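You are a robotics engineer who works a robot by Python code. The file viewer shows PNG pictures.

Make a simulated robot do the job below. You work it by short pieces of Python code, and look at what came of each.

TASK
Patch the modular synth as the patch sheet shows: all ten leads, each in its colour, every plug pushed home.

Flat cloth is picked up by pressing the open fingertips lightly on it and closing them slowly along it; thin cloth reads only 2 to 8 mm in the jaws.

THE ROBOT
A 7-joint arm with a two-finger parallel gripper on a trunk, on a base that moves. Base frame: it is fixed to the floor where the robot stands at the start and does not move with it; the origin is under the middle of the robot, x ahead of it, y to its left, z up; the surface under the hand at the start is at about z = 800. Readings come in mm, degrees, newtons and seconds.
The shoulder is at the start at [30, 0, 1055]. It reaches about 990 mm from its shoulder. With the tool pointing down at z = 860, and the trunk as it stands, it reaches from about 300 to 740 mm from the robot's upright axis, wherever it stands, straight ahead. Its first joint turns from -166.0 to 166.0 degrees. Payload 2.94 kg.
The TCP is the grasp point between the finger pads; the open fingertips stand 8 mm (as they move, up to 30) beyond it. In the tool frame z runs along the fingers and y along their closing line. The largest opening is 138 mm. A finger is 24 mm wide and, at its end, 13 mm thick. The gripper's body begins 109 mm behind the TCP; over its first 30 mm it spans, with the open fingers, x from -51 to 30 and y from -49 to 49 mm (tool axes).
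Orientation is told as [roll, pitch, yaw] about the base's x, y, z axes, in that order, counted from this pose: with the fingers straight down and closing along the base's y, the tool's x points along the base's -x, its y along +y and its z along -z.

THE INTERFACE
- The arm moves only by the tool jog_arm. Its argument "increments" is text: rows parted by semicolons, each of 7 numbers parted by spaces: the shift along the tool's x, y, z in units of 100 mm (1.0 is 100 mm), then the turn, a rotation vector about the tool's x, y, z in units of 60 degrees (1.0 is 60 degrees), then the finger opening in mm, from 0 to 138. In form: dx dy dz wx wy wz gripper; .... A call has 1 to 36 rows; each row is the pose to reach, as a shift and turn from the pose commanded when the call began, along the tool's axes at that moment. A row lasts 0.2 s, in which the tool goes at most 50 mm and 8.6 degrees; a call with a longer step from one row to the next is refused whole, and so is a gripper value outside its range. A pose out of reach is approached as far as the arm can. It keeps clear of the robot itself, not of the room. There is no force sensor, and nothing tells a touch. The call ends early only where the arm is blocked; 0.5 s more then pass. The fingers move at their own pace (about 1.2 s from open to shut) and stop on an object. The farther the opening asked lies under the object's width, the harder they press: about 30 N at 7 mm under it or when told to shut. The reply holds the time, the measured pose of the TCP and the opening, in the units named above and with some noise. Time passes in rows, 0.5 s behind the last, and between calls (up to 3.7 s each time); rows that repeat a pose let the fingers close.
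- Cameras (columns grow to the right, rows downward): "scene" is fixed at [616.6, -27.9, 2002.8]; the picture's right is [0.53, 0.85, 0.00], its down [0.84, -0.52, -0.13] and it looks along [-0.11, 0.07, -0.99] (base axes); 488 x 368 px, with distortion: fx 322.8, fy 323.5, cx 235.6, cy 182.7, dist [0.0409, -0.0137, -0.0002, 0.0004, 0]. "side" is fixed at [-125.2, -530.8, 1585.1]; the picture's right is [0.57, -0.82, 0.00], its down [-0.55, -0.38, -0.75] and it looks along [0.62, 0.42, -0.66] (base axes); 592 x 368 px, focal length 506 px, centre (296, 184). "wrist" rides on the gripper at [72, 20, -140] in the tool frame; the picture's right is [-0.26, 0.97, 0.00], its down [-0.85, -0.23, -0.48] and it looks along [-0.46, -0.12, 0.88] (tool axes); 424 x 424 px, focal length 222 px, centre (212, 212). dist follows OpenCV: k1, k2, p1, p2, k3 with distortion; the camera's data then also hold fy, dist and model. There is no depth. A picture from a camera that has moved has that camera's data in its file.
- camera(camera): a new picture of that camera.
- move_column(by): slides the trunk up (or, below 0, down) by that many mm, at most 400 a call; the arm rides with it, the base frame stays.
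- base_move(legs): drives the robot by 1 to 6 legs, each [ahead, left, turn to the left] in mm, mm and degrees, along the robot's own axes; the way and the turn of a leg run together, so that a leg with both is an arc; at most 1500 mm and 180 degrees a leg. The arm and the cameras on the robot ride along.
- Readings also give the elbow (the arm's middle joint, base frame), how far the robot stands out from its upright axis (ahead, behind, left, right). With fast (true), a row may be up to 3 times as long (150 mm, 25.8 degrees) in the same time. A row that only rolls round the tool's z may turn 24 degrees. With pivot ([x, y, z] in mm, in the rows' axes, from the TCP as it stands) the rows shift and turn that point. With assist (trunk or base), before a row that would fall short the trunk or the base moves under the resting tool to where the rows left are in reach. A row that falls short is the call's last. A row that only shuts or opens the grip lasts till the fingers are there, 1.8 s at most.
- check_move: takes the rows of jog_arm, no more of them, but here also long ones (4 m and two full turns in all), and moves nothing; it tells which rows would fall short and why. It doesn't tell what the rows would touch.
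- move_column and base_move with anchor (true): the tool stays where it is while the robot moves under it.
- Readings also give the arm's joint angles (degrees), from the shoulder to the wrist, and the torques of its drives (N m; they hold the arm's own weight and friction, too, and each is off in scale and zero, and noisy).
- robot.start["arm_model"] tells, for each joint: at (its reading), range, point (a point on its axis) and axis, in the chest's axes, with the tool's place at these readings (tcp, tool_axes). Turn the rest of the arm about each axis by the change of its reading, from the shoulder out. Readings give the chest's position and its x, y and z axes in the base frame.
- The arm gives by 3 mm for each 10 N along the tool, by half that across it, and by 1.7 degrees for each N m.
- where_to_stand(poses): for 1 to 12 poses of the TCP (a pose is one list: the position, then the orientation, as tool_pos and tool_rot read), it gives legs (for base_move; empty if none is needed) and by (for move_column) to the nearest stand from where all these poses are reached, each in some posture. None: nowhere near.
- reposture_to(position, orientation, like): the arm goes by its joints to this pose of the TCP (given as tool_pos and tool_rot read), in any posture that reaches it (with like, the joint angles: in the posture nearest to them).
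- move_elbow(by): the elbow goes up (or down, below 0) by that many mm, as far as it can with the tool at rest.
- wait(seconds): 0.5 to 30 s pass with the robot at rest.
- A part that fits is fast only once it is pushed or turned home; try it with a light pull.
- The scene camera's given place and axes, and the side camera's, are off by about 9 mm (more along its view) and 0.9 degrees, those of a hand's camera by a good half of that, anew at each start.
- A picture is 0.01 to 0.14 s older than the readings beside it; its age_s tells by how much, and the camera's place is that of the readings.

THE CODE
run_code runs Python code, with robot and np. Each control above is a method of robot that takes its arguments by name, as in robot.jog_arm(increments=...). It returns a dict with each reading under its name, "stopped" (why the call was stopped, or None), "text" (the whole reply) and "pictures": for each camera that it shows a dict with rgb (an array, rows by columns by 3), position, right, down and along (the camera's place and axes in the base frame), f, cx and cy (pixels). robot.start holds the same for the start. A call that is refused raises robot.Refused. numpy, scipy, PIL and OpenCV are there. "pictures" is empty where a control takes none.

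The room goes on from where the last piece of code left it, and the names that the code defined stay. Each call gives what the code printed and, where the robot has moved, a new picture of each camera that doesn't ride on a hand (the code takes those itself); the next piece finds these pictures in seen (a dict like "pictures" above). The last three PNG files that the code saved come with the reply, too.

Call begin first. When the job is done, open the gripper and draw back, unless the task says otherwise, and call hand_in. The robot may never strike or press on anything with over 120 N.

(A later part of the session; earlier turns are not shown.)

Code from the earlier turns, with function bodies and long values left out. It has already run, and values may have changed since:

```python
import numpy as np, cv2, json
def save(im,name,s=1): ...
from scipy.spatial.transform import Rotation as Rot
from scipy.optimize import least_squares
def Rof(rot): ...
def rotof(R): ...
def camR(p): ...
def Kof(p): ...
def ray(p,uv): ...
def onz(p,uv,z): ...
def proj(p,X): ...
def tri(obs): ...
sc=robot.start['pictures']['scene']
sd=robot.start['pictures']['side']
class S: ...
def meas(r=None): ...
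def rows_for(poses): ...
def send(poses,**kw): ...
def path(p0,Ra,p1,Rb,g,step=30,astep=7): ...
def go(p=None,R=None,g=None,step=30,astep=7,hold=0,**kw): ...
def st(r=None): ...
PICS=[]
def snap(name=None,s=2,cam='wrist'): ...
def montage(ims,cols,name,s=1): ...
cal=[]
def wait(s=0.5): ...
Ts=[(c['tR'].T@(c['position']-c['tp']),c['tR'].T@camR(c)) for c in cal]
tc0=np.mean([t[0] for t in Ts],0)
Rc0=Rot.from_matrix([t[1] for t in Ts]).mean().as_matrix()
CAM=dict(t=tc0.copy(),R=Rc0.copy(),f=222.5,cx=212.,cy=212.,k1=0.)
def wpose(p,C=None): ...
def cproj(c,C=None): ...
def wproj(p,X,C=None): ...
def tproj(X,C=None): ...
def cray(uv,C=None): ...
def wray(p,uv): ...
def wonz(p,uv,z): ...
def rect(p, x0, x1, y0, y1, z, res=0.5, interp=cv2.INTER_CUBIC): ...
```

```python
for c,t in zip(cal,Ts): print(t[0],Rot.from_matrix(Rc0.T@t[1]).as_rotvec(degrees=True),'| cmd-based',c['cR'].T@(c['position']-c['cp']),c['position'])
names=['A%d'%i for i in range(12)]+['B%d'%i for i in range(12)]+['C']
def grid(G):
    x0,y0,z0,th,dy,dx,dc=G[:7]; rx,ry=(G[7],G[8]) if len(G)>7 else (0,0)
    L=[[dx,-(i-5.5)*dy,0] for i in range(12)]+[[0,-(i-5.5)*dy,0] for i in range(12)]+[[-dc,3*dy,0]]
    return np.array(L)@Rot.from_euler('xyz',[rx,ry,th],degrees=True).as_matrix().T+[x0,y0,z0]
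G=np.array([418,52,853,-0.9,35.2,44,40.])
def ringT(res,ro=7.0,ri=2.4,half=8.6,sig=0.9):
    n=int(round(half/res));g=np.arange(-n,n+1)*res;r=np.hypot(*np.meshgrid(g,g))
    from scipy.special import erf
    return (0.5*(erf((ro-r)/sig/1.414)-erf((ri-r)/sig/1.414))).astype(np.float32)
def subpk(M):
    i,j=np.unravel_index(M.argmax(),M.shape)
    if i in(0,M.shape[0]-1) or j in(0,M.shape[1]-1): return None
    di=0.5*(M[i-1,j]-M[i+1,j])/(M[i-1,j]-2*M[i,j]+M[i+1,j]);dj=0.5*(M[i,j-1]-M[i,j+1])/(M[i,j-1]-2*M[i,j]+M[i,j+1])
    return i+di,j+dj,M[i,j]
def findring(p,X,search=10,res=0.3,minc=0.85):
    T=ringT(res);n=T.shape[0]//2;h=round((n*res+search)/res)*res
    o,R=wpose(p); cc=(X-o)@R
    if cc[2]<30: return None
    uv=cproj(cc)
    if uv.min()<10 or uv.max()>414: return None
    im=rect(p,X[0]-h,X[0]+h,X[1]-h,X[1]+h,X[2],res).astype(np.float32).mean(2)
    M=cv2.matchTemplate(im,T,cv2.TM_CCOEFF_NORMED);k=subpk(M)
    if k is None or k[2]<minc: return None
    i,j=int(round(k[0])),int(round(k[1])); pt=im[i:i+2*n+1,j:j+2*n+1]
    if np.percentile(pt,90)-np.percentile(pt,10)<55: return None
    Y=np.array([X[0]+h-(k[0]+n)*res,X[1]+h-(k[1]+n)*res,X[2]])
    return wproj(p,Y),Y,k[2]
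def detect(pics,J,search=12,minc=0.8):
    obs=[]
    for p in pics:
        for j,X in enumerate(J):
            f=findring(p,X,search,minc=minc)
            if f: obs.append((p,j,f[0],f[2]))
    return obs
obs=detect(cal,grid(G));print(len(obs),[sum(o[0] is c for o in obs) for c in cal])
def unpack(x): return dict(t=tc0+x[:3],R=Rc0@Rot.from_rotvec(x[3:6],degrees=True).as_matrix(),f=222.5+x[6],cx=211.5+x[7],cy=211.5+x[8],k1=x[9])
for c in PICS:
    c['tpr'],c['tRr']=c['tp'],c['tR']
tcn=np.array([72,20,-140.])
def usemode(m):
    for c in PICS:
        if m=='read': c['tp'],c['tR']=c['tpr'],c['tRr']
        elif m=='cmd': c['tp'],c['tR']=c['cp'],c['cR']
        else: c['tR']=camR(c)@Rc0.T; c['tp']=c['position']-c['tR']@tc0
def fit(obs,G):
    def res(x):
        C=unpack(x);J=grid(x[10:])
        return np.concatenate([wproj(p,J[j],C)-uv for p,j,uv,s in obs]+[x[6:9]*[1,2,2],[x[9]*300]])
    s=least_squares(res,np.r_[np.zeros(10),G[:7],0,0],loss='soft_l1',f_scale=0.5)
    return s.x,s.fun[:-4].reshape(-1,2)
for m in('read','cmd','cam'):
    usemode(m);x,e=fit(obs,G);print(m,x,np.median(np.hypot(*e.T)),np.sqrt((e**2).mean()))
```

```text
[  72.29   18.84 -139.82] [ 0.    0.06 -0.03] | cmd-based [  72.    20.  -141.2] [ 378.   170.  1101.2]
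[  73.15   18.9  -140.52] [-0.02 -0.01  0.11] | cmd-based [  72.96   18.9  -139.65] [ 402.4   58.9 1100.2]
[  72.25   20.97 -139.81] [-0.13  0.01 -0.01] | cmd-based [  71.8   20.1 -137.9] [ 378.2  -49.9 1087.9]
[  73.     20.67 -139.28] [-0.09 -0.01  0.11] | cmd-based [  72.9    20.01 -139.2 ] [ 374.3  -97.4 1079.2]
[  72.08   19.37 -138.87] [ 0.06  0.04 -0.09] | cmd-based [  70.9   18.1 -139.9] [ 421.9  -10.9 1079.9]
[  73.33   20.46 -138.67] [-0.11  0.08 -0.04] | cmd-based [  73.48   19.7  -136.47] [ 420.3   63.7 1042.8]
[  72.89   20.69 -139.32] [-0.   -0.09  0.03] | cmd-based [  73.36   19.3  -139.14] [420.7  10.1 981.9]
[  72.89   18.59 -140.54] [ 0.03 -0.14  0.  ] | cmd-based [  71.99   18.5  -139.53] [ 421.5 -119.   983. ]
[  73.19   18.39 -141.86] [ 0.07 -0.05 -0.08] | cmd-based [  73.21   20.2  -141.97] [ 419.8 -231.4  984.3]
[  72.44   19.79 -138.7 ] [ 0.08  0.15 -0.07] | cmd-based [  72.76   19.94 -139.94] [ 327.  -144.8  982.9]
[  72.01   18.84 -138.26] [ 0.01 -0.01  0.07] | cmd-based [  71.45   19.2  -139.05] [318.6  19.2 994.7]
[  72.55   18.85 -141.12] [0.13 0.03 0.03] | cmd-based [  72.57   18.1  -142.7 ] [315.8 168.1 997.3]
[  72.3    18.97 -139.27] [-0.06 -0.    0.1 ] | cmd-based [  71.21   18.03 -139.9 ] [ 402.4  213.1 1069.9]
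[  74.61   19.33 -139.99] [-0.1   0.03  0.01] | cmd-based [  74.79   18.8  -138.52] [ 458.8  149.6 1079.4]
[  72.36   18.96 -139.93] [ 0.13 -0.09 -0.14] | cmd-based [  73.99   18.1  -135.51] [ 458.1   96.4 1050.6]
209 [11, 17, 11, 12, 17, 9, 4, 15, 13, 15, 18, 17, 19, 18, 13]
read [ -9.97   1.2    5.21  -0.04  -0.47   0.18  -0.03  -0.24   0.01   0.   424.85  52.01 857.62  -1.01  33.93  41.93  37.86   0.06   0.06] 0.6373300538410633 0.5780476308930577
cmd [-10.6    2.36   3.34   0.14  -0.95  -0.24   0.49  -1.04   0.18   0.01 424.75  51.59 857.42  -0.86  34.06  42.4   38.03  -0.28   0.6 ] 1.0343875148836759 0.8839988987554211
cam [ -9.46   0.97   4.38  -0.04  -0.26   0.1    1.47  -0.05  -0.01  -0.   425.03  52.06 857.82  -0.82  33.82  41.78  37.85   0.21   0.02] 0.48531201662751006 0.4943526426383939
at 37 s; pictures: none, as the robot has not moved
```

```python
usemode('cam');x,e=fit(obs,G);CAM=unpack(x);G=x[10:]
obs=detect(cal,grid(G),search=4,minc=0.85);print(len(obs))
# free bundle: per-picture pose corrections with priors
def bundle(obs,pics,G,sp=0.7,sr=0.1,free=False):
    idx={id(p):i for i,p in enumerate(pics)};n=len(pics)
    pi=np.array([idx[id(o[0])] for o in obs]);ji=np.array([o[1] for o in obs]);UV=np.array([o[2] for o in obs])
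    TP=np.array([p['tp'] for p in pics]);TR=np.array([p['tR'] for p in pics])
    def res(x):
        C=unpack(x);J=grid(x[10:19]);D=x[19:].reshape(n,6)
        tR=Rot.from_rotvec(D[:,3:],degrees=True).as_matrix()@TR;o=TP+D[:,:3]+tR@C['t'];R=tR@C['R']
        cc=np.einsum('ni,nij->nj',J[ji]-o[pi],R[pi])
        return np.concatenate([((cproj(cc,C)-UV)/0.12).ravel(),(D[:,:3]/sp).ravel(),(D[:,3:]/sr).ravel(),x[6:9]*[0.5,1,1],[x[9]*100]])
    s=least_squares(res,np.r_[np.zeros(10),G,np.zeros(6*n)],loss='soft_l1',f_scale=2)
    return s.x,s.fun[:2*len(obs)].reshape(-1,2)*0.12,s.cost
for m in('read','cam'):
    usemode(m);x,e,cst=bundle(obs,cal,G);print(m,x[:19],np.median(np.hypot(*e.T)),np.sqrt((e**2).mean()),cst);print(x[19:].reshape(-1,6))
```

```text
183
read [-10.34   1.44   4.84   0.03  -0.42   0.18  -0.19   0.21  -0.04   0.   424.92  51.98 857.97  -1.01  33.94  41.93  37.88   0.02   0.02] 0.0687287300709986 0.06779190460084755 71.50395793865391
[[ 0.42 -0.41 -0.02  0.05 -0.04 -0.01]
 [-0.08 -1.14  0.19  0.07 -0.02  0.  ]
 [ 0.72  0.68 -0.76  0.02 -0.04  0.  ]
 [-0.73  0.61 -0.13  0.07  0.02 -0.03]
 [-0.25  0.32 -0.1  -0.09  0.01  0.12]
 [-0.91 -0.08 -0.42 -0.01 -0.02  0.11]
 [-0.16 -0.05 -0.23 -0.02  0.02 -0.04]
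 [ 0.14 -0.69  0.54  0.02 -0.01 -0.08]
 [ 0.63 -0.42  0.41 -0.01 -0.04 -0.09]
 [ 0.44  0.31 -0.27 -0.    0.03  0.03]
 [ 0.31 -0.57 -0.22 -0.    0.02  0.02]
 [-0.25 -0.16  0.5  -0.02  0.03 -0.02]
 [ 0.15  0.9  -0.28 -0.13 -0.01 -0.04]
 [ 0.39  1.13  0.28 -0.03  0.01 -0.06]
 [-1.13 -0.32  0.49  0.07  0.03  0.03]]
cam [-10.32   1.2    5.45   0.06  -0.36   0.08  -0.29   0.1   -0.3    0.   425.05  52.07 857.82  -0.89  33.9   41.88  37.81   0.04  -0.02] 0.07106918291629456 0.06736255350546663 70.76450015349312
[[-0.22 -0.05 -0.11  0.05 -0.02 -0.06]
 [ 0.16 -0.44 -0.69  0.05 -0.03  0.1 ]
 [ 0.06 -0.4  -1.09 -0.   -0.01 -0.01]
 [ 0.33  0.04  0.11 -0.01  0.    0.08]
 [-0.08 -0.15  0.74 -0.03 -0.01  0.03]
 [ 0.09 -0.24  0.44 -0.07 -0.03  0.04]
 [ 0.65 -0.24  0.19 -0.03  0.02  0.03]
 [-0.99 -0.06  0.19  0.03  0.03  0.03]
 [-0.24  1.25 -0.68 -0.    0.01 -0.1 ]
 [ 0.65 -0.67  0.45  0.05  0.02 -0.11]
 [-0.99  0.25  0.71  0.01  0.03  0.07]
 [ 0.21  0.28 -0.46 -0.02 -0.02 -0.03]
 [-0.1   1.68  0.02 -0.11  0.02  0.03]
 [ 0.42 -0.29 -0.41  0.05  0.   -0.05]
 [-0.16 -0.13  0.42 -0.02 -0.01 -0.03]]
at 37 s; pictures: none, as the robot has not moved
```

```python
usemode('read');x,e,cst=bundle(obs,cal,G);CAM=unpack(x);G=x[10:19].copy();D=x[19:].reshape(-1,6)
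G[7:9]=0; J=grid(G); ZP=G[2]; JK=dict(zip(names,J))
for c,d in zip(cal,D):
    c['tp']=c['tp']+d[:3];c['tR']=Rot.from_rotvec(d[3:],degrees=True).as_matrix()@c['tR']
print(CAM); print({k:v[:2].round(1).tolist() for k,v in JK.items()})
# mask of the gripper in the picture (open fingers): constant, so use darkness/texture agreement instead
MX0,MX1,MY0,MY1,MR=350.,546.,-172.,276.,0.25
ims=[];ws=[]
xs=np.arange(MX1,MX0-1e-6,-MR);ys=np.arange(MY1,MY0-1e-6,-MR)
XG=np.stack(np.broadcast_arrays(xs[:,None],ys[None,:],ZP),-1).astype(float)
gm=np.ones((424,424),np.float32)
cv2.fillPoly(gm,[np.array([[0,270],[85,210],[112,200],[132,235],[102,290],[75,345],[310,315],[355,300],[355,235],[302,205],[302,145],[390,150],[424,180],[424,424],[0,424]])],0)
for c in cal:
    o,R=wpose(c);cc=(XG-o)@R;uv=cproj(cc).astype(np.float32);uv[cc[...,2]<10]=-10
    g=cv2.remap(c['rgb'].astype(np.float32).mean(2),uv[...,0],uv[...,1],cv2.INTER_CUBIC)
    m=cv2.remap(gm,uv[...,0],uv[...,1],cv2.INTER_NEAREST)
    bg=cv2.GaussianBlur(cv2.morphologyEx(cv2.GaussianBlur(g,(0,0),2),cv2.MORPH_OPEN,np.ones((65,65),np.uint8)),(0,0),10)
    a=np.clip((g-bg)/np.maximum(235-bg,30),-0.2,1.2)
    gx=np.gradient(uv,axis=0);gy=np.gradient(uv,axis=1)
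    area=np.abs(gx[...,0]*gy[...,1]-gx[...,1]*gy[...,0])/MR**2
    w=cv2.erode(m,np.ones((21,21),np.uint8))*np.clip(area,0,4)**2*np.clip((170-bg)/100,0,1)**2
    ims.append(a);ws.append(w)
ims=np.array(ims);ws=np.array(ws)
MAP=((ims*ws).sum(0)/(ws.sum(0)+1e-6)).astype(np.float32)
save(np.clip(MAP*255,0,255).astype(np.uint8),'map.png')
del ims,ws
```

```text
{'t': array([  62.42,   20.88, -134.89]), 'R': array([[-0.27, -0.85, -0.46],
       [ 0.96, -0.23, -0.13],
       [ 0.  , -0.48,  0.88]]), 'f': np.float64(222.30779833804147), 'cx': np.float64(211.70916278649872), 'cy': np.float64(211.45786458010338), 'k1': np.float64(0.00022898891235311863)}
{'A0': [470.1, 237.9], 'A1': [469.5, 204.0], 'A2': [468.9, 170.0], 'A3': [468.3, 136.1], 'A4': [467.7, 102.2], 'A5': [467.1, 68.2], 'A6': [466.6, 34.3], 'A7': [466.0, 0.3], 'A8': [465.4, -33.6], 'A9': [464.8, -67.5], 'A10': [464.2, -101.5], 'A11': [463.6, -135.4], 'B0': [428.2, 238.6], 'B1': [427.6, 204.7], 'B2': [427.0, 170.8], 'B3': [426.4, 136.8], 'B4': [425.8, 102.9], 'B5': [425.2, 69.0], 'B6': [424.6, 35.0], 'B7': [424.0, 1.1], 'B8': [423.4, -32.9], 'B9': [422.8, -66.8], 'B10': [422.2, -100.7], 'B11': [421.6, -134.7], 'C': [388.8, 154.5]}
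at 37 s; pictures: map.png
```

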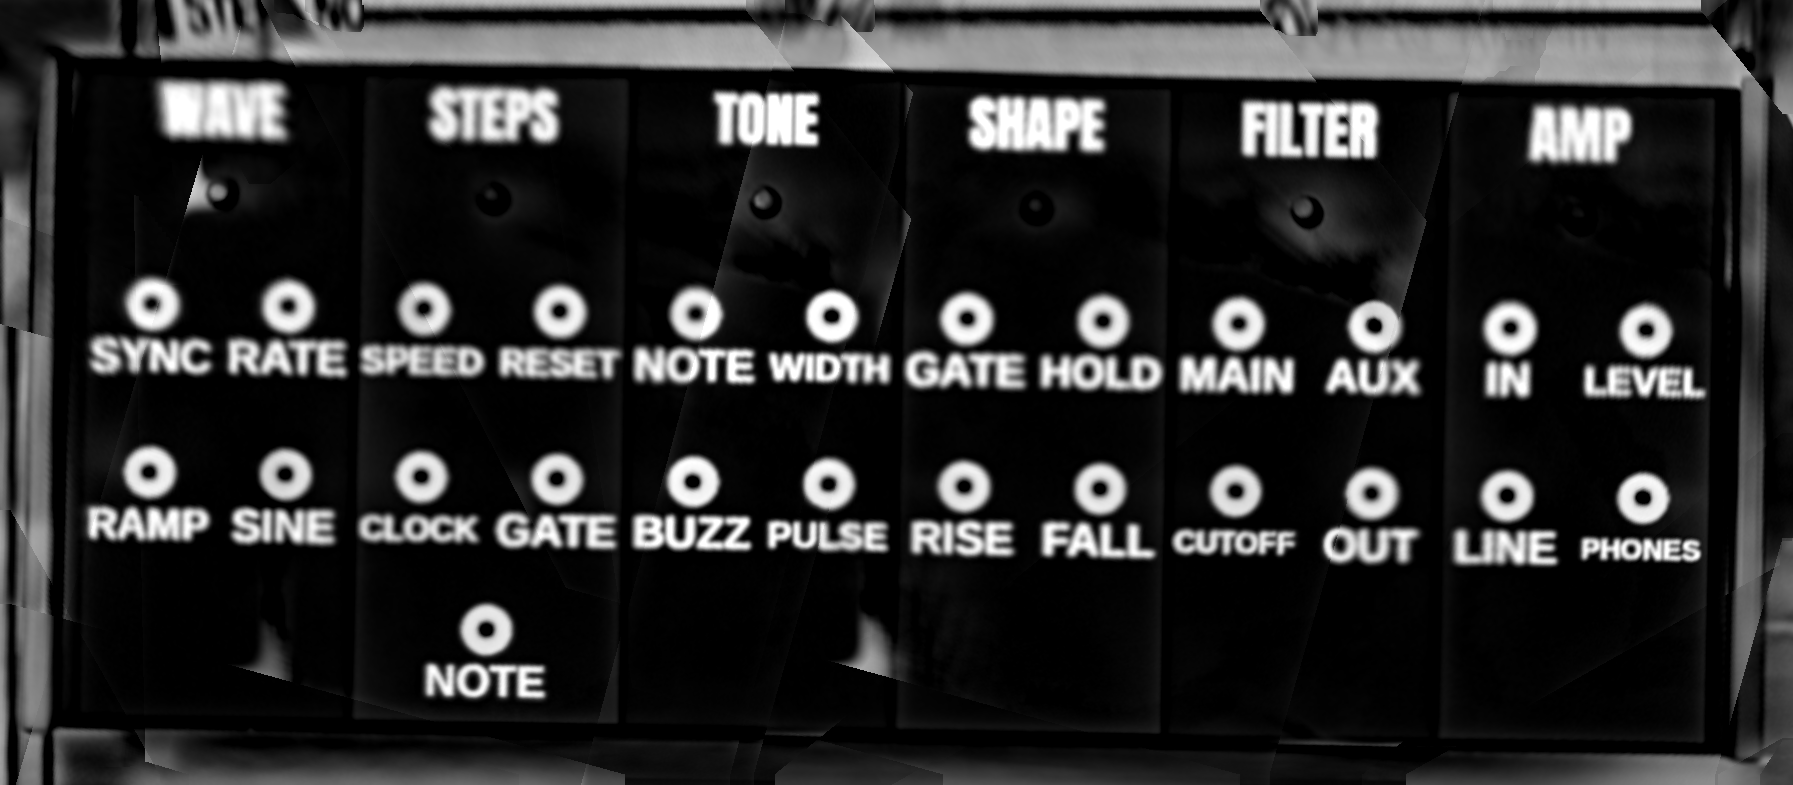

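```python
MAPS=cv2.resize(MAP[:785,:1793],None,fx=1,fy=1)
def mappatch(X,hx,hy,res):
    xs=X[0]+np.arange(round(hx/res),-round(hx/res)-1,-1)*res;ys=X[1]+np.arange(round(hy/res),-round(hy/res)-1,-1)*res
    v,u=np.meshgrid((MX1-xs)/MR,(MY1-ys)/MR,indexing='ij')
    return cv2.remap(MAP,u.astype(np.float32),v.astype(np.float32),cv2.INTER_LINEAR)
PR=0.4
FEAT=[]
for n,X in JK.items():
    FEAT.append((n,X,mappatch(X,8,8,PR)))
    for s in(-1,1):
        Y=X+[-13.2,7.0*s,0];FEAT.append((n+'l',Y,mappatch(Y,6,9,PR)))
for k in range(6):
    Y=(J[2*k]+J[2*k+1])/2+[48.5,-0.8,0];FEAT.append(('T%d'%k,Y,mappatch(Y,8.5,17,PR)))
def match(p,f,search,minc):
    n,X,T=f;o,R=wpose(p);cc=(X-o)@R
    if cc[2]<30: return None
    uv=cproj(cc)
    if uv.min()<14 or uv.max()>410: return None
    a,b=T.shape[0]//2,T.shape[1]//2;m=int(search/PR);hx,hy=(a+m)*PR,(b+m)*PR
    im=rect(p,X[0]-hx,X[0]+hx,X[1]-hy,X[1]+hy,X[2],PR).astype(np.float32).mean(2)
    M=cv2.matchTemplate(im,T,cv2.TM_CCOEFF_NORMED);k=subpk(M)
    if k is None or k[2]<minc: return None
    i,j=int(round(k[0])),int(round(k[1]));pt=im[i:i+2*a+1,j:j+2*b+1]
    if np.percentile(pt,92)-np.percentile(pt,8)<35: return None
    return wproj(p,X+[hx-(k[0]+a)*PR,hy-(k[1]+b)*PR,0]),k[2]
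def locate(p,verbose=False):
    tp0,tR0=p.setdefault('tpr',p['tp']),p.setdefault('tRr',p['tR']);p['tp'],p['tR']=tp0,tR0;p['loc']=None
    for search,minc in((5,0.8),(2,0.85)):
        ob=[(f,match(p,f,search,minc)) for f in FEAT];ob=[(f,m) for f,m in ob if m]
        if len(ob)<3:
            p['tp'],p['tR']=tp0,tR0
            if verbose: print('locate: too few',len(ob))
            return None
        X=np.array([f[1] for f,m in ob]);UV=np.array([m[0] for f,m in ob]);sg=np.array([0.1+2*(1-m[1]) for f,m in ob])[:,None]
        def res(d):
            q=dict(tp=tp0+d[:3],tR=Rot.from_rotvec(d[3:],degrees=True).as_matrix()@tR0)
            return np.r_[((wproj(q,X)-UV)/sg).ravel(),d[:3]/0.7,d[3:]/0.1]
        s=least_squares(res,np.zeros(6),loss='cauchy',f_scale=2);d=s.x
        p['tp']=tp0+d[:3];p['tR']=Rot.from_rotvec(d[3:],degrees=True).as_matrix()@tR0
    e=np.hypot(*(wproj(p,X)-UV).T);p['loc']=(len(ob),np.median(e),d)
    if verbose: print('locate n',len(ob),'res %.2f'%np.median(e),'corr',d)
    return p['loc']
go([450,60,930],[0,0,0],hold=1)
go([440,60,920],[0,-35,90],g=20,hold=4)
def look(name=None,s=2,v=False):
    p=snap(name,s);locate(p,v);return p
p=look('w.png',2,True);st();print(p['tp']-S.p)
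for d in [(0.5,0,0)]*3+[(-0.5,0,0)]*3+[(0,0.5,0)]*3+[(0,-0.5,0)]*3+[(0,0,-0.5)]*3+[(0,0,0.5)]*3:
    go(S.p+d);p=look();print(d,'cmd',S.p,'vis-cmd',p['tp']-S.p,'read-cmd',p['tpr']-S.p,p['loc'][0])
```

```text
locate n 29 res 0.10 corr [-0.28 -0.04 -0.74 -0.09 -0.02  0.  ]
t 43.3 pos [440.   59.8 921.3] rot [  0.  -35.2  90.1] w 19.6 | err [ 0.  -0.2  1.3] [0.2 0.  0.1] | q [34.2, 22.6, 24.6, 116.8, 31.7, 54.0, -122.3]
[-0.28 -0.24  0.56]
(0.5, 0, 0) cmd [440.5  60.  920. ] vis-cmd [-0.   -0.77  0.47] read-cmd [-0.3 -1.1  0. ] 29
(0.5, 0, 0) cmd [441.  60. 920.] vis-cmd [-0.49 -0.73  0.47] read-cmd [-0.8 -1.   0. ] 29
(0.5, 0, 0) cmd [441.5  60.  920. ] vis-cmd [-0.16 -1.27  0.44] read-cmd [-0.1 -0.5  0.1] 29
(-0.5, 0, 0) cmd [441.  60. 920.] vis-cmd [ 0.33 -1.25  0.44] read-cmd [ 0.3 -0.5  0.1] 29
(-0.5, 0, 0) cmd [440.5  60.  920. ] vis-cmd [ 0.85 -1.25  0.47] read-cmd [ 0.9 -0.5  0.1] 29
(-0.5, 0, 0) cmd [440.  60. 920.] vis-cmd [ 0.17 -0.51  0.42] read-cmd [0.9 0.4 0. ] 29
(0, 0.5, 0) cmd [440.   60.5 920. ] vis-cmd [-0.69 -0.44  0.48] read-cmd [-0.7  0.   0.4] 28
(0, 0.5, 0) cmd [440.  61. 920.] vis-cmd [-0.22 -0.07 -0.56] read-cmd [ 0.5 -0.3  0.1] 29
(0, 0.5, 0) cmd [440.   61.5 920. ] vis-cmd [-0.12 -0.41  0.4 ] read-cmd [-0.7  1.5 -0.2] 28
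(0, -0.5, 0) cmd [440.  61. 920.] vis-cmd [ 0.74 -0.45  0.51] read-cmd [-0.2 -1.1  0.4] 28
(0, -0.5, 0) cmd [440.   60.5 920. ] vis-cmd [0.74 0.05 0.46] read-cmd [-0.2 -0.6  0.4] 28
(0, -0.5, 0) cmd [440.  60. 920.] vis-cmd [ 0.29 -0.31  0.47] read-cmd [-0.4  0.6  0.6] 29
(0, 0, -0.5) cmd [440.   60.  919.5] vis-cmd [ 0.26 -0.46 -0.01] read-cmd [-0.1  0.4  0.8] 28
(0, 0, -0.5) cmd [440.  60. 919.] vis-cmd [ 0.27 -0.42 -0.66] read-cmd [ 0.8 -0.8 -0.7] 27
(0, 0, -0.5) cmd [440.   60.  918.5] vis-cmd [ 0.31 -0.45  0.45] read-cmd [0.6 1.  0.4] 28
(0, 0, 0.5) cmd [440.  60. 919.] vis-cmd [ 1.13 -0.98 -0.02] read-cmd [ 1.2 -2.2  0.5] 27
(0, 0, 0.5) cmd [440.   60.  919.5] vis-cmd [ 1.   -0.92  0.46] read-cmd [ 0.9  0.1 -0.7] 29
(0, 0, 0.5) cmd [440.  60. 920.] vis-cmd [ 0.32 -0.43  0.06] read-cmd [-0.7  0.6 -0.3] 29
at 51 s; pictures: scene, side, w.png
```

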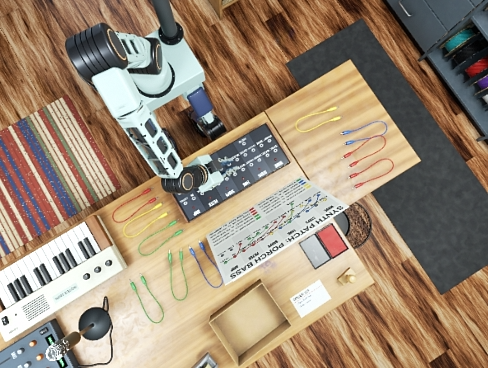

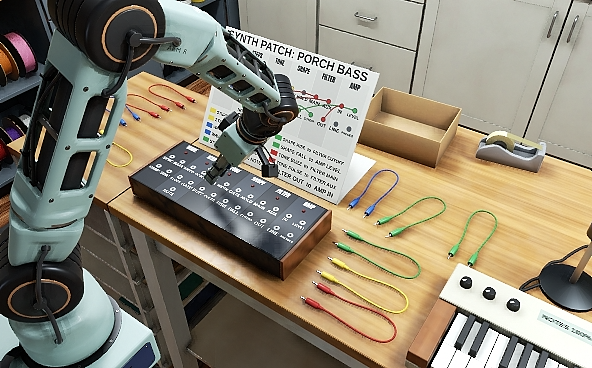

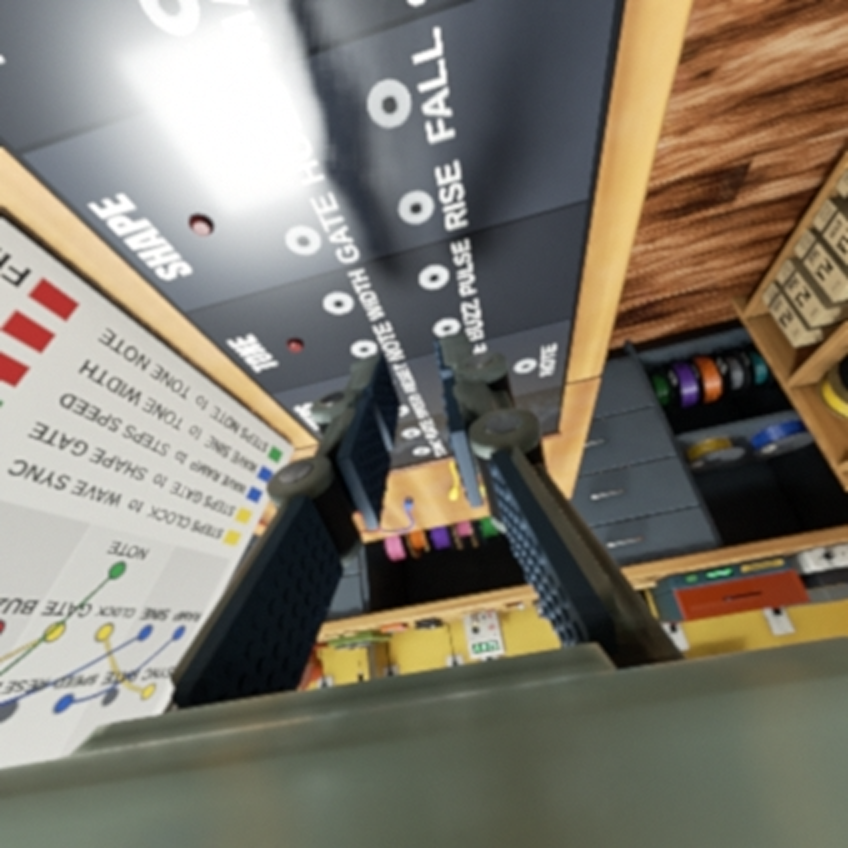

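```python
def crop(p,uv,h=40,s=8,marks=(),flip=False):
    u0,v0=int(round(uv[0]))-h,int(round(uv[1]))-h
    M=np.array([[1/s,0,u0],[0,1/s,v0]],float)
    im=cv2.warpAffine(p['rgb'],M,(2*h*s,2*h*s),flags=cv2.INTER_CUBIC|cv2.WARP_INVERSE_MAP)
    im=np.ascontiguousarray(im)
    for m in marks:
        q=((np.atleast_2d(m[0])-[u0,v0])*s).round().astype(np.int32)
        if len(q)==1: cv2.drawMarker(im,tuple(map(int,q[0])),m[1],cv2.MARKER_CROSS,10,1)
        else: cv2.polylines(im,[q],False,m[1],1,cv2.LINE_AA)
    if flip: im=np.ascontiguousarray(im[::-1,::-1])
    else:
        for k in range((u0//10+1)*10,u0+2*h,10): cv2.line(im,((k-u0)*s,0),((k-u0)*s,6),(255,255,0));cv2.putText(im,str(k),((k-u0)*s-12,18),0,0.35,(255,255,0))
        for k in range((v0//10+1)*10,v0+2*h,10): cv2.line(im,(0,(k-v0)*s),(6,(k-v0)*s),(255,255,0));cv2.putText(im,str(k),(8,(k-v0)*s+4),0,0.35,(255,255,0))
    return im
go([450,330,980],[0,15,90],g=60,hold=4)
FP={}
for g in(60,30,10,0):
    go(g=g,hold=3);FP[g]=snap();print(S.last['width'])
def padmarks(w,zt,zb=None):
    out=[]
    for s in(-1,1):
        out.append((tproj([[12,s*w/2,zt-30],[12,s*w/2,zt],[-12,s*w/2,zt],[-12,s*w/2,zt-30]]),(255,0,0)))
    return out
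montage([crop(FP[g],(210,215),70,5,padmarks(FP[g]['w'],30)) for g in FP],2,'m.png')
montage([crop(cal[2],(335,180),45,7,padmarks(138,8)),crop(cal[2],(105,235),45,7,padmarks(138,8))],2,'m2.png')
```

```text
59.4
29.5
9.8
0.0
at 59 s; pictures: scene, side, m.png, m2.png
```

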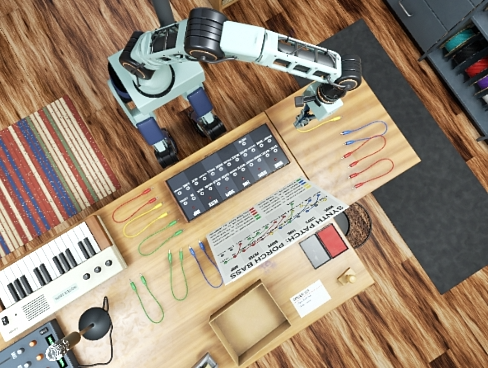

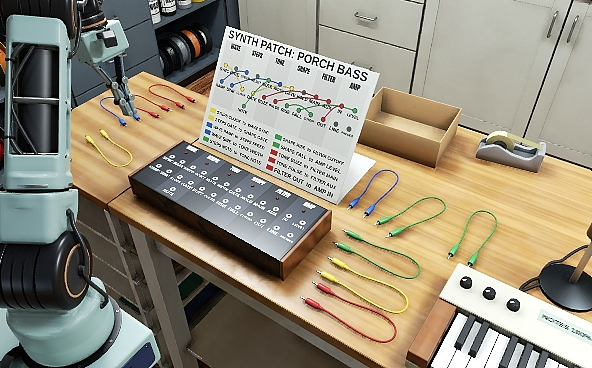

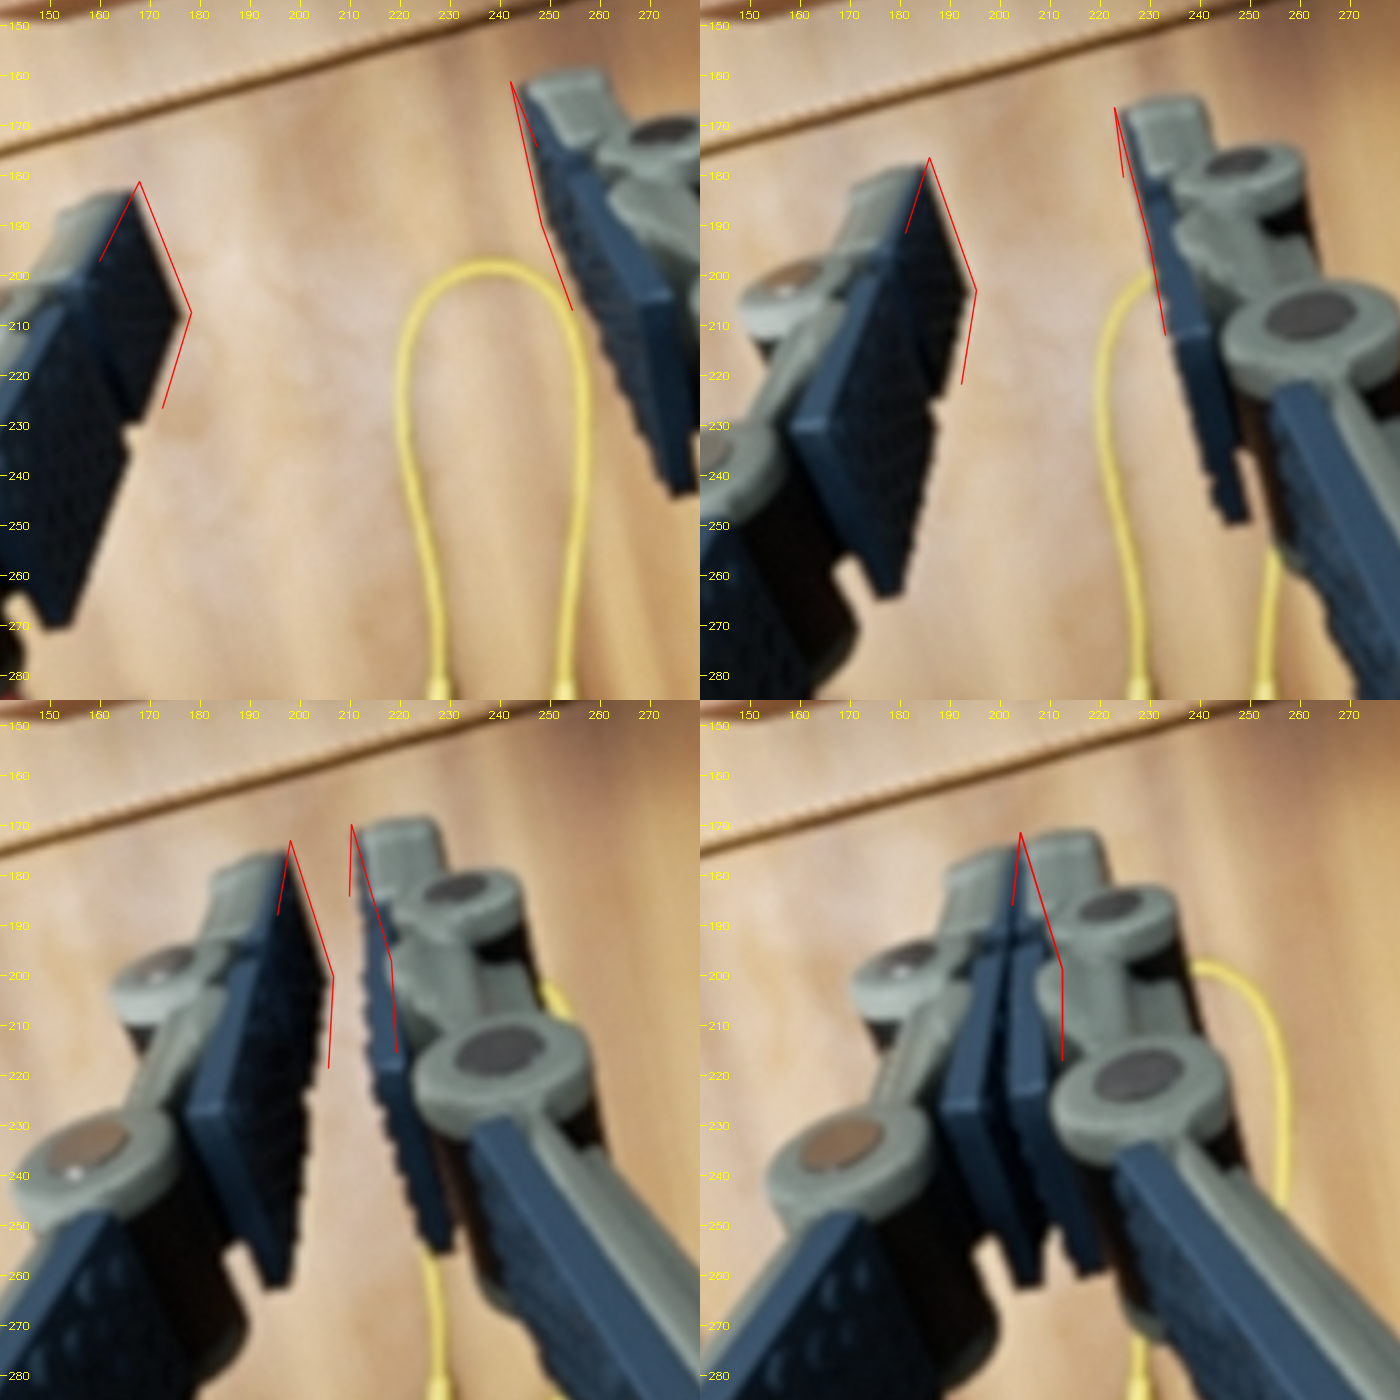

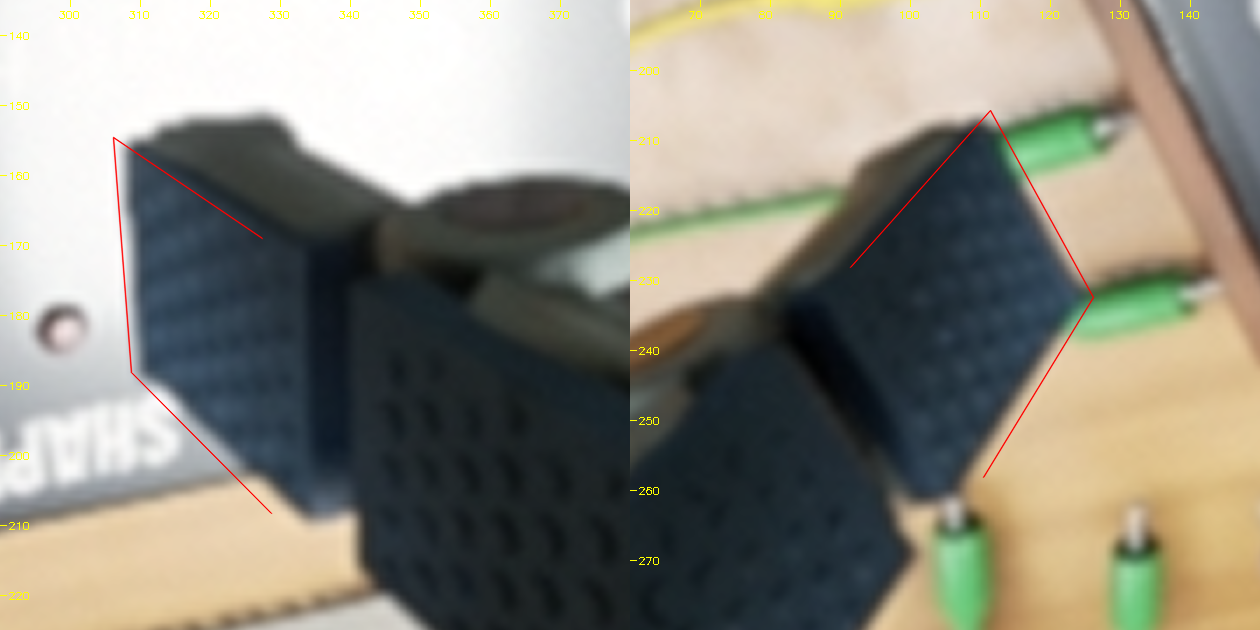

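```python
LV=[]
for pos,rot in [([460,500,880],[0,25,90]),([460,530,880],[0,0,0]),([560,500,880],[0,20,0]),([470,520,870],[0,-20,60]),([620,470,890],[0,20,45])]:
    print(robot.check_move(increments=rows_for([(np.array(pos,float),Rof(rot),138)]))['text'])
    go(pos,rot,g=138,hold=3);st();LV.append(snap())
montage([c['rgb'] for c in LV],3,'m.png',1.3)
```

```text
would fall short: row 1 (row 1: the arm is stretched; short by 48.0 mm and 3.0 degrees; no clear posture reaches the last pose from here; it does with the base 71.0 mm ahead and 71.0 to the left; it does with the tool turned by [30.0, 0.0, 0.0] degrees about the base axes; with assist the robot looks for a place from which the rows are in reach)
STOPPED None clock: 60.5
tool_pos: [458.0, 456.2, 905.3]
tool_rot: [-0.1, 22.5, 90.0]
width: 137.4
joint angles: [-50.5, 74.2, 15.0, 16.2, -27.8, 108.2, -37.5]
joint torques: [-0.85, -29.72, -0.19, -8.79, -0.44, 0.75, -0.12]
elbow: [247.1, 282.2, 1117.7]
out of reach, approached as far as the arm can: row 6 (row 6: the arm is stretched; short by 22.0 mm and 1.0 degrees)
joints allow a turn about the tool's z of: [210.0, -130.0]
trunk travel left (down, up): [-275.0, 179.0]
robot x, y, heading: [0.9, -3.7, -0.0]
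stands out: [551.0, 283.0, 620.0, 283.0]
chest position: [-0.4, 0.5, 1055.3]
chest axes: [[1.0, 0.0, -0.0001], [0.0, 1.0, -0.0002], [0.0001, 0.0002, 1.0]]
Traceback (most recent call last):
  File "code12", line 4, in <module>
    go(pos,rot,g=138,hold=3);st();LV.append(snap())
    ~~^^^^^^^^^^^^^^^^^^^^^^
  File "code3", line 36, in go
    return send(ps,**kw)
  File "code3", line 25, in send
    raise RuntimeError('stopped')
RuntimeError: stopped
at 61 s; pictures: scene, side
```

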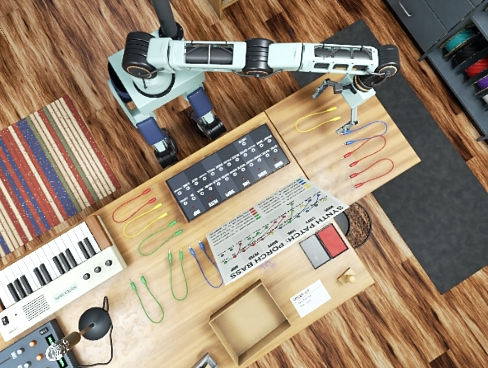

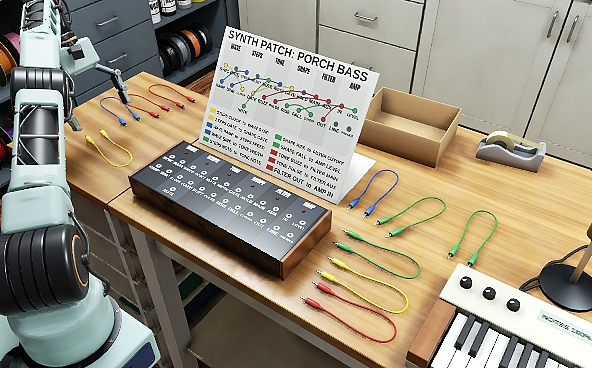

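```python
def can(poses):
    t=robot.check_move(increments=rows_for(poses))['text']; return ('short' not in t),t
_go=go
def go(p=None,R=None,g=None,step=30,astep=7,hold=0,**kw):
    p=S.p if p is None else np.asarray(p,float); R=S.R if R is None else R; g=S.g if g is None else g
    if np.shape(R)==(3,): R=Rof(R)
    if np.linalg.norm(p-S.p)>15 or Rot.from_matrix(S.R.T@R).magnitude()>0.1:
        ok,t=can([(p,R,g)])
        if not ok: raise RuntimeError(t)
    return _go(p,R,g,step,astep,hold,**kw)
E=[]
def rec():
    pm,Rm=meas();E.append(np.r_[pm-S.p,Rot.from_matrix(Rm@S.R.T).as_rotvec(degrees=True)])
go([440,300,980],[0,0,45],hold=2);st();rec()
go([440,-200,980],[0,0,0],hold=2);st();rec()
RV=[]
for pos,rot in [([400,-240,880],[0,20,0]),([440,-250,870],[0,0,0]),([430,-260,880],[0,25,-90]),([430,-260,880],[0,-10,-60]),([500,-280,880],[0,10,0]),([450,-250,880],[0,0,80])]:
    go(pos,rot,g=138,hold=3);st();rec();RV.append(snap())
print(np.mean(E,0),np.std(E,0))
montage([c['rgb'] for c in RV],3,'m.png',1.3)
```

```text
t 62.7 pos [437.9 300.5 982.4] rot [ 0.2  0.1 44.8] w 137.4 | err [-2.1  0.5  2.4] [ 0.07  0.21 -0.2 ] | q [-24.9, 24.2, 15.1, 91.6, -6.5, 65.2, -3.4]
t 66.7 pos [ 436.2 -198.7  978.6] rot [0.2 0.2 0.1] w 137.4 | err [-3.8  1.3 -1.4] [0.2 0.2 0.1] | q [17.1, 16.0, -10.9, 103.7, 3.6, 60.8, -29.3]
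t 68.1 pos [ 397.5 -236.5  878.7] rot [ 0.2 20.1  0. ] w 137.4 | err [-2.5  3.5 -1.3] [ 0.19  0.1  -0.07] | q [17.8, 34.7, -12.8, 96.2, -2.5, 67.5, -28.3]
t 69.4 pos [ 436.5 -248.7  870.5] rot [0.  0.3 0. ] w 137.4 | err [-3.5  1.3  0.5] [-0.   0.3  0. ] | q [24.0, 28.4, -9.2, 104.9, 5.8, 47.3, -36.1]
t 72.9 pos [ 428.3 -260.1  879.8] rot [ -0.1  25.1 -90.2] w 137.4 | err [-1.7 -0.1 -0.2] [ 0.1   0.09 -0.16] | q [28.3, 40.3, -21.5, 89.8, 31.6, 74.8, 28.2]
t 75.0 pos [ 427.5 -259.2  880. ] rot [ -0.1 -10.1 -60. ] w 137.4 | err [-2.5  0.8  0. ] [-0.14  0.04 -0.02] | q [8.3, 23.7, -26.1, 114.3, 9.4, 35.5, 21.2]
t 77.5 pos [ 497.6 -276.7  879.1] rot [ 0.4 10.1 -0.1] w 137.4 | err [-2.4  3.3 -0.9] [ 0.39  0.1  -0.17] | q [22.5, 42.8, -9.3, 78.7, 1.7, 67.9, -30.6]
t 80.6 pos [ 448.4 -249.   879.7] rot [ 0.  0. 80.] w 137.4 | err [-1.6  1.  -0.3] [ 0.  0. -0.] | q [39.2, 28.6, 10.8, 102.8, -6.7, 49.2, -105.3]
[-2.51  1.45 -0.15  0.1   0.13 -0.06] [0.73 1.2  1.14 0.15 0.09 0.1 ]
at 81 s; pictures: scene, side, m.png
```

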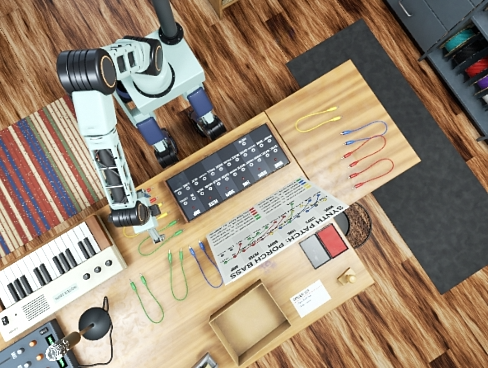

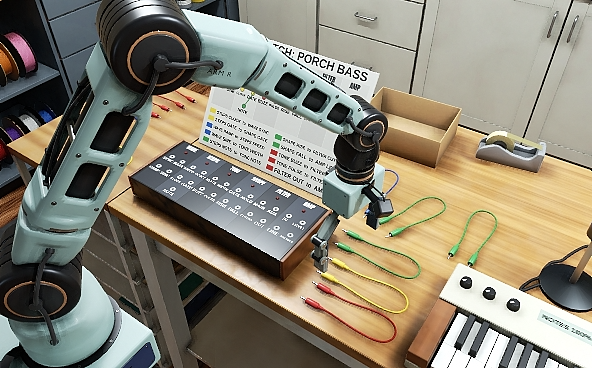

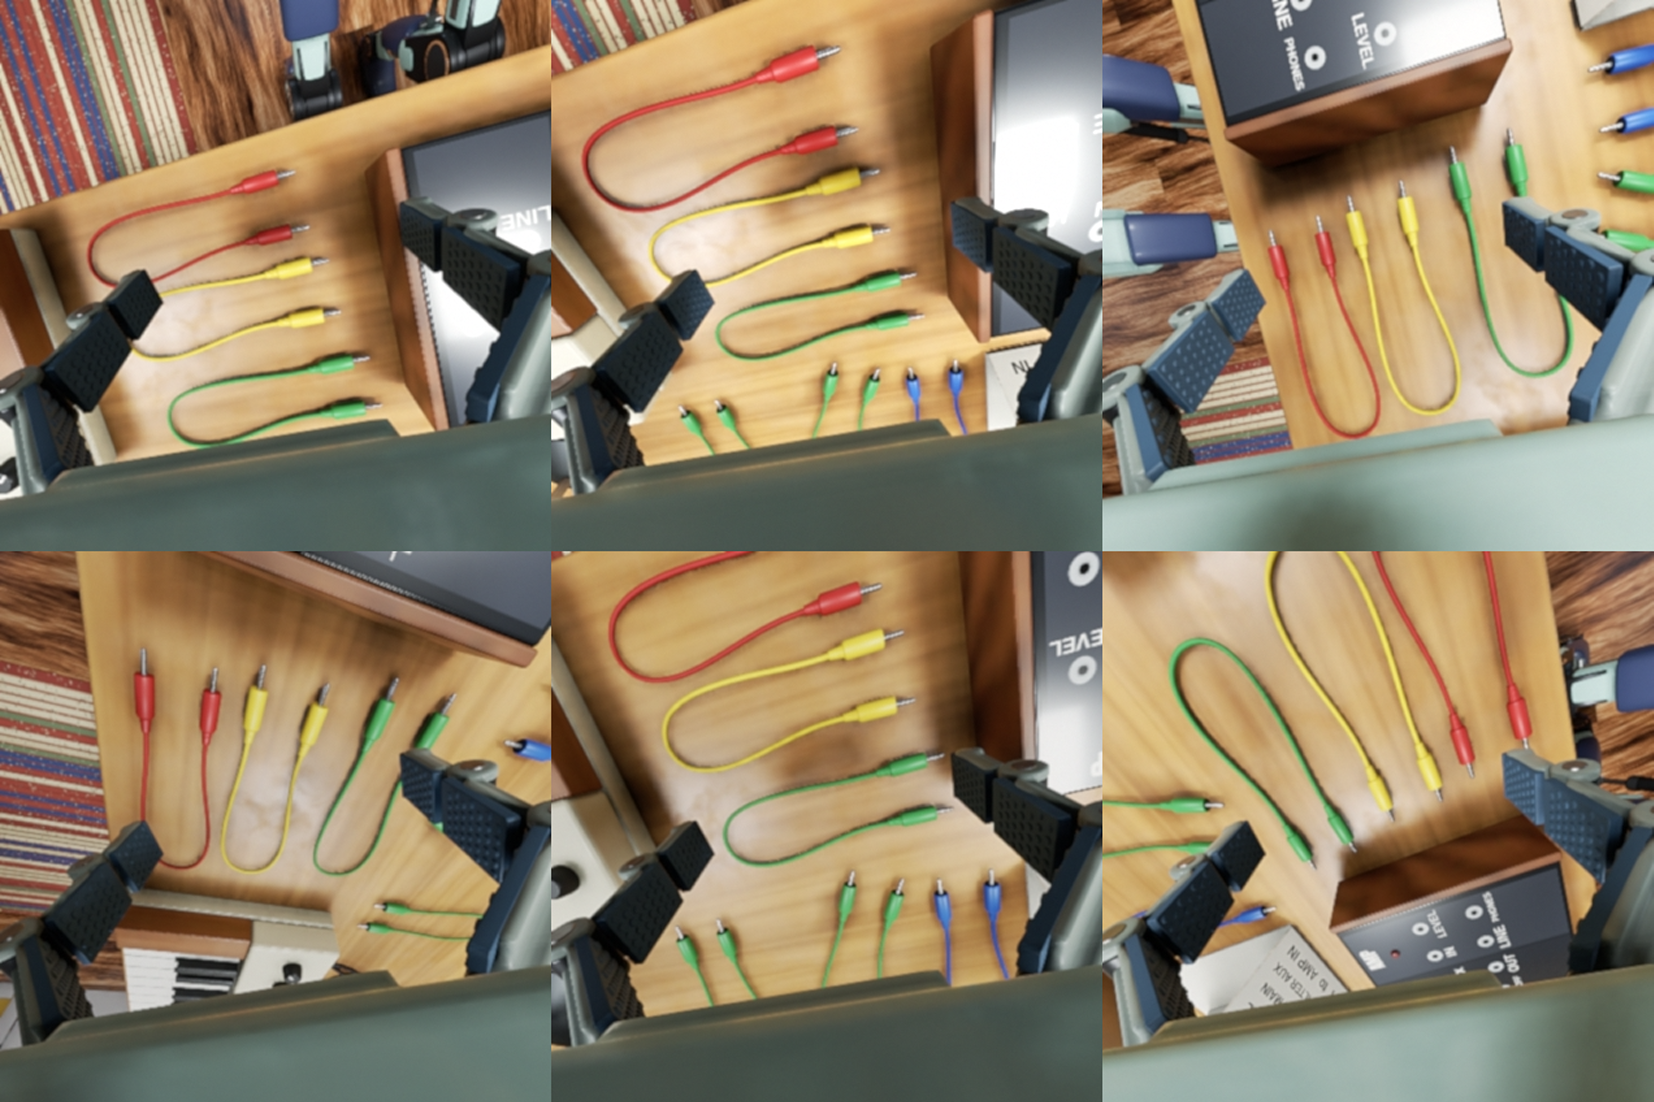

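```python
S.p=S.p+np.array([-2.3,1.3,0]); S.R=Rot.from_rotvec([0.08,0.1,-0.06],degrees=True).as_matrix()@S.R
def rectg(p,x0,x1,y0,y1,z,res=0.25,tick=10,marks=()):
    im=np.ascontiguousarray(rect(p,x0,x1,y0,y1,z,res))
    for k in range(int(np.ceil(x0/tick))*tick,int(x1),tick):
        v=int(round((x1-k)/res));cv2.line(im,(0,v),(6,v),(0,0,0));cv2.putText(im,str(k),(8,v+4),0,0.35,(0,0,255))
    for k in range(int(np.ceil(y0/tick))*tick,int(y1),tick):
        u=int(round((y1-k)/res));cv2.line(im,(u,0),(u,6),(0,0,0));cv2.putText(im,str(k),(u-14,18),0,0.35,(0,0,255))
    for X,col in marks:
        X=np.atleast_2d(X);q=np.c_[(y1-X[:,1])/res,(x1-X[:,0])/res].round().astype(np.int32)
        if len(q)==1: cv2.drawMarker(im,tuple(map(int,q[0])),col,cv2.MARKER_CROSS,10,1)
        else: cv2.polylines(im,[q],False,col,1,cv2.LINE_AA)
    return im
montage([rectg(c,360,470,-290,-200,805,0.2) for c in RV],3,'m.png')
```

```text
at 81 s; pictures: m.png
```

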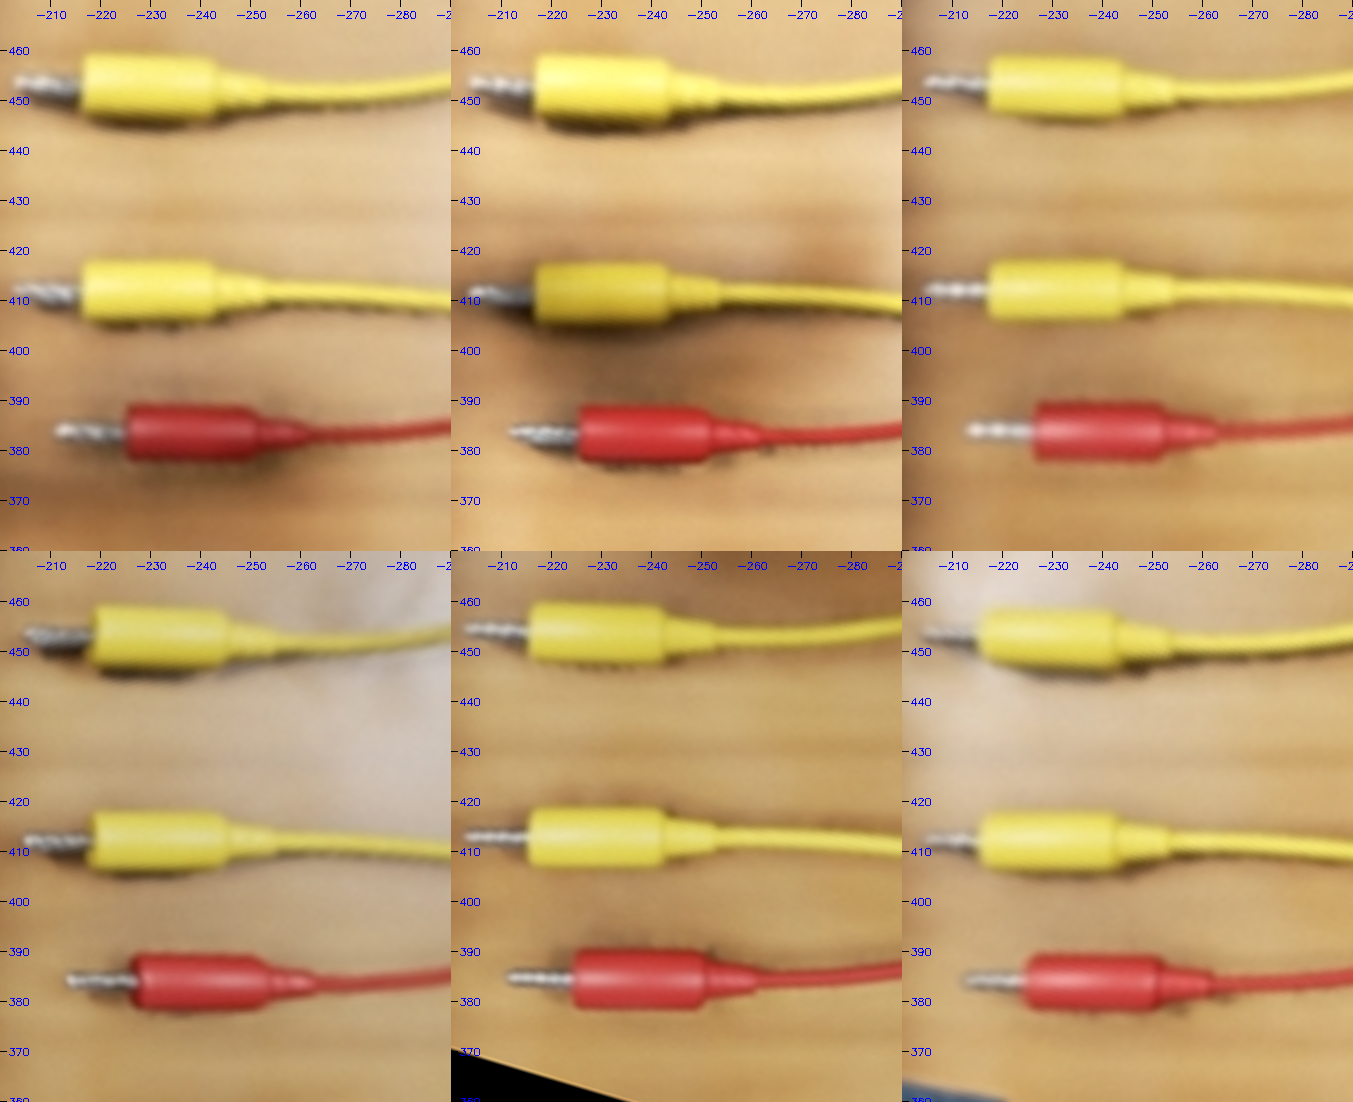

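```python
for nm,a,b in [('kb far left corner',(316,668),(1148,660)),('kb cheek near',(244,538),(1018,880)),('kb knob',(271,657),(1165,705)),('box corner',(524,804),(1152,272))]:
    print(nm,tri([(sc,np.array(a)/2.5),(sd,np.array(b)/2.5)]))
montage([rectg(RV[4],320,560,-440,-190,802,0.4,20),rectg(RV[2],320,560,-440,-190,802,0.4,20)],2,'m.png')
for nm,pos,rot in [('pickY',[453,-255,830],[0,50,-90]),('A0 back',[490,238,900],[0,-40,160]),('A0 back-',[490,238,900],[0,-40,-160]),('A0 r',[470,218,900],[0,-40,90]),('A0 135',[480,218,900],[0,-40,135]),('B2 front',[405,171,900],[0,-40,0]),('B6 front',[405,35,900],[0,-40,0]),('B9 front',[405,-67,900],[0,-40,0]),('A6 back',[490,34,900],[0,-40,160]),('A11 r',[464,-155,900],[0,-40,90]),('pick b',[640,-215,830],[0,50,0])]:
    print(nm,can([(np.array(pos,float),Rof(rot),30)])[1])
print(robot.start['arm_model'])
```

```text
kb far left corner [ 545.07 -433.18  848.06]
kb cheek near [ 332.07 -431.82  839.28]
kb knob [ 498.79 -465.22  867.77]
box corner [ 835.52 -274.82  972.47]
pickY every row is in reach
A0 back every row is in reach
A0 back- every row is in reach
A0 r every row is in reach
A0 135 every row is in reach
B2 front would fall short: row 1 (row 1: joint 4 at its end (1 is at the shoulder); short by 116.0 mm and 24.0 degrees; another posture of the arm reaches the last pose; with assist the robot looks for a place from which the rows are in reach)
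B6 front would fall short: row 1 (row 1: joint 4 at its end (1 is at the shoulder); short by 74.0 mm and 22.0 degrees; the last pose is in reach with the trunk moved by -150.0 mm; with assist the robot looks for a place from which the rows are in reach)
B9 front would fall short: row 1 (row 1: joint 4 at its end (1 is at the shoulder); short by 32.0 mm and 15.0 degrees; the last pose is in reach with the trunk moved by -150.0 mm; with assist the robot looks for a place from which the rows are in reach)
A6 back every row is in reach
A11 r every row is in reach
pick b would fall short: row 1 (row 1: joint 6 at its end (1 is at the shoulder); short by 72.0 mm and 32.0 degrees; no clear posture reaches the last pose from here; it does with the base 200.0 mm ahead and 0.0 to the left; with assist the robot looks for a place from which the rows are in reach)
{'at': [10.06, 2.85, 7.96, 88.35, -0.4, 88.83, -2.1], 'range': [[-164.0, 164.0], [-84.0, 118.0], [-147.0, 147.0], [2.0, 147.0], [-164.0, 164.0], [-115.0, 115.0], [-172.0, 172.0]], 'point': [[30.0, 0.0, -140.0], [30.0, 0.0, 0.0], [35.3, -0.9, 107.9], [81.7, -4.4, 357.9], [194.3, -8.7, 389.8], [432.1, -17.4, 384.9], [432.1, -17.4, 314.9]], 'axis': [[0.0, 0.0, -1.0], [0.1746, 0.9846, 0.0], [0.0489, -0.0087, 0.9988], [0.0367, 0.9993, 0.0069], [0.9991, -0.0366, -0.0203], [0.0366, 0.9993, -0.0001], [0.0001, -0.0001, -1.0]], 'slides': [False, False, False, False, False, False, False], 'tcp': [432.1, -17.5, 112.9], 'tool_axes': [[-1.0, -0.0001, -0.0001], [-0.0001, 1.0, -0.0001], [0.0001, -0.0001, -1.0]]}
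at 81 s; pictures: scene, side, m.png
```

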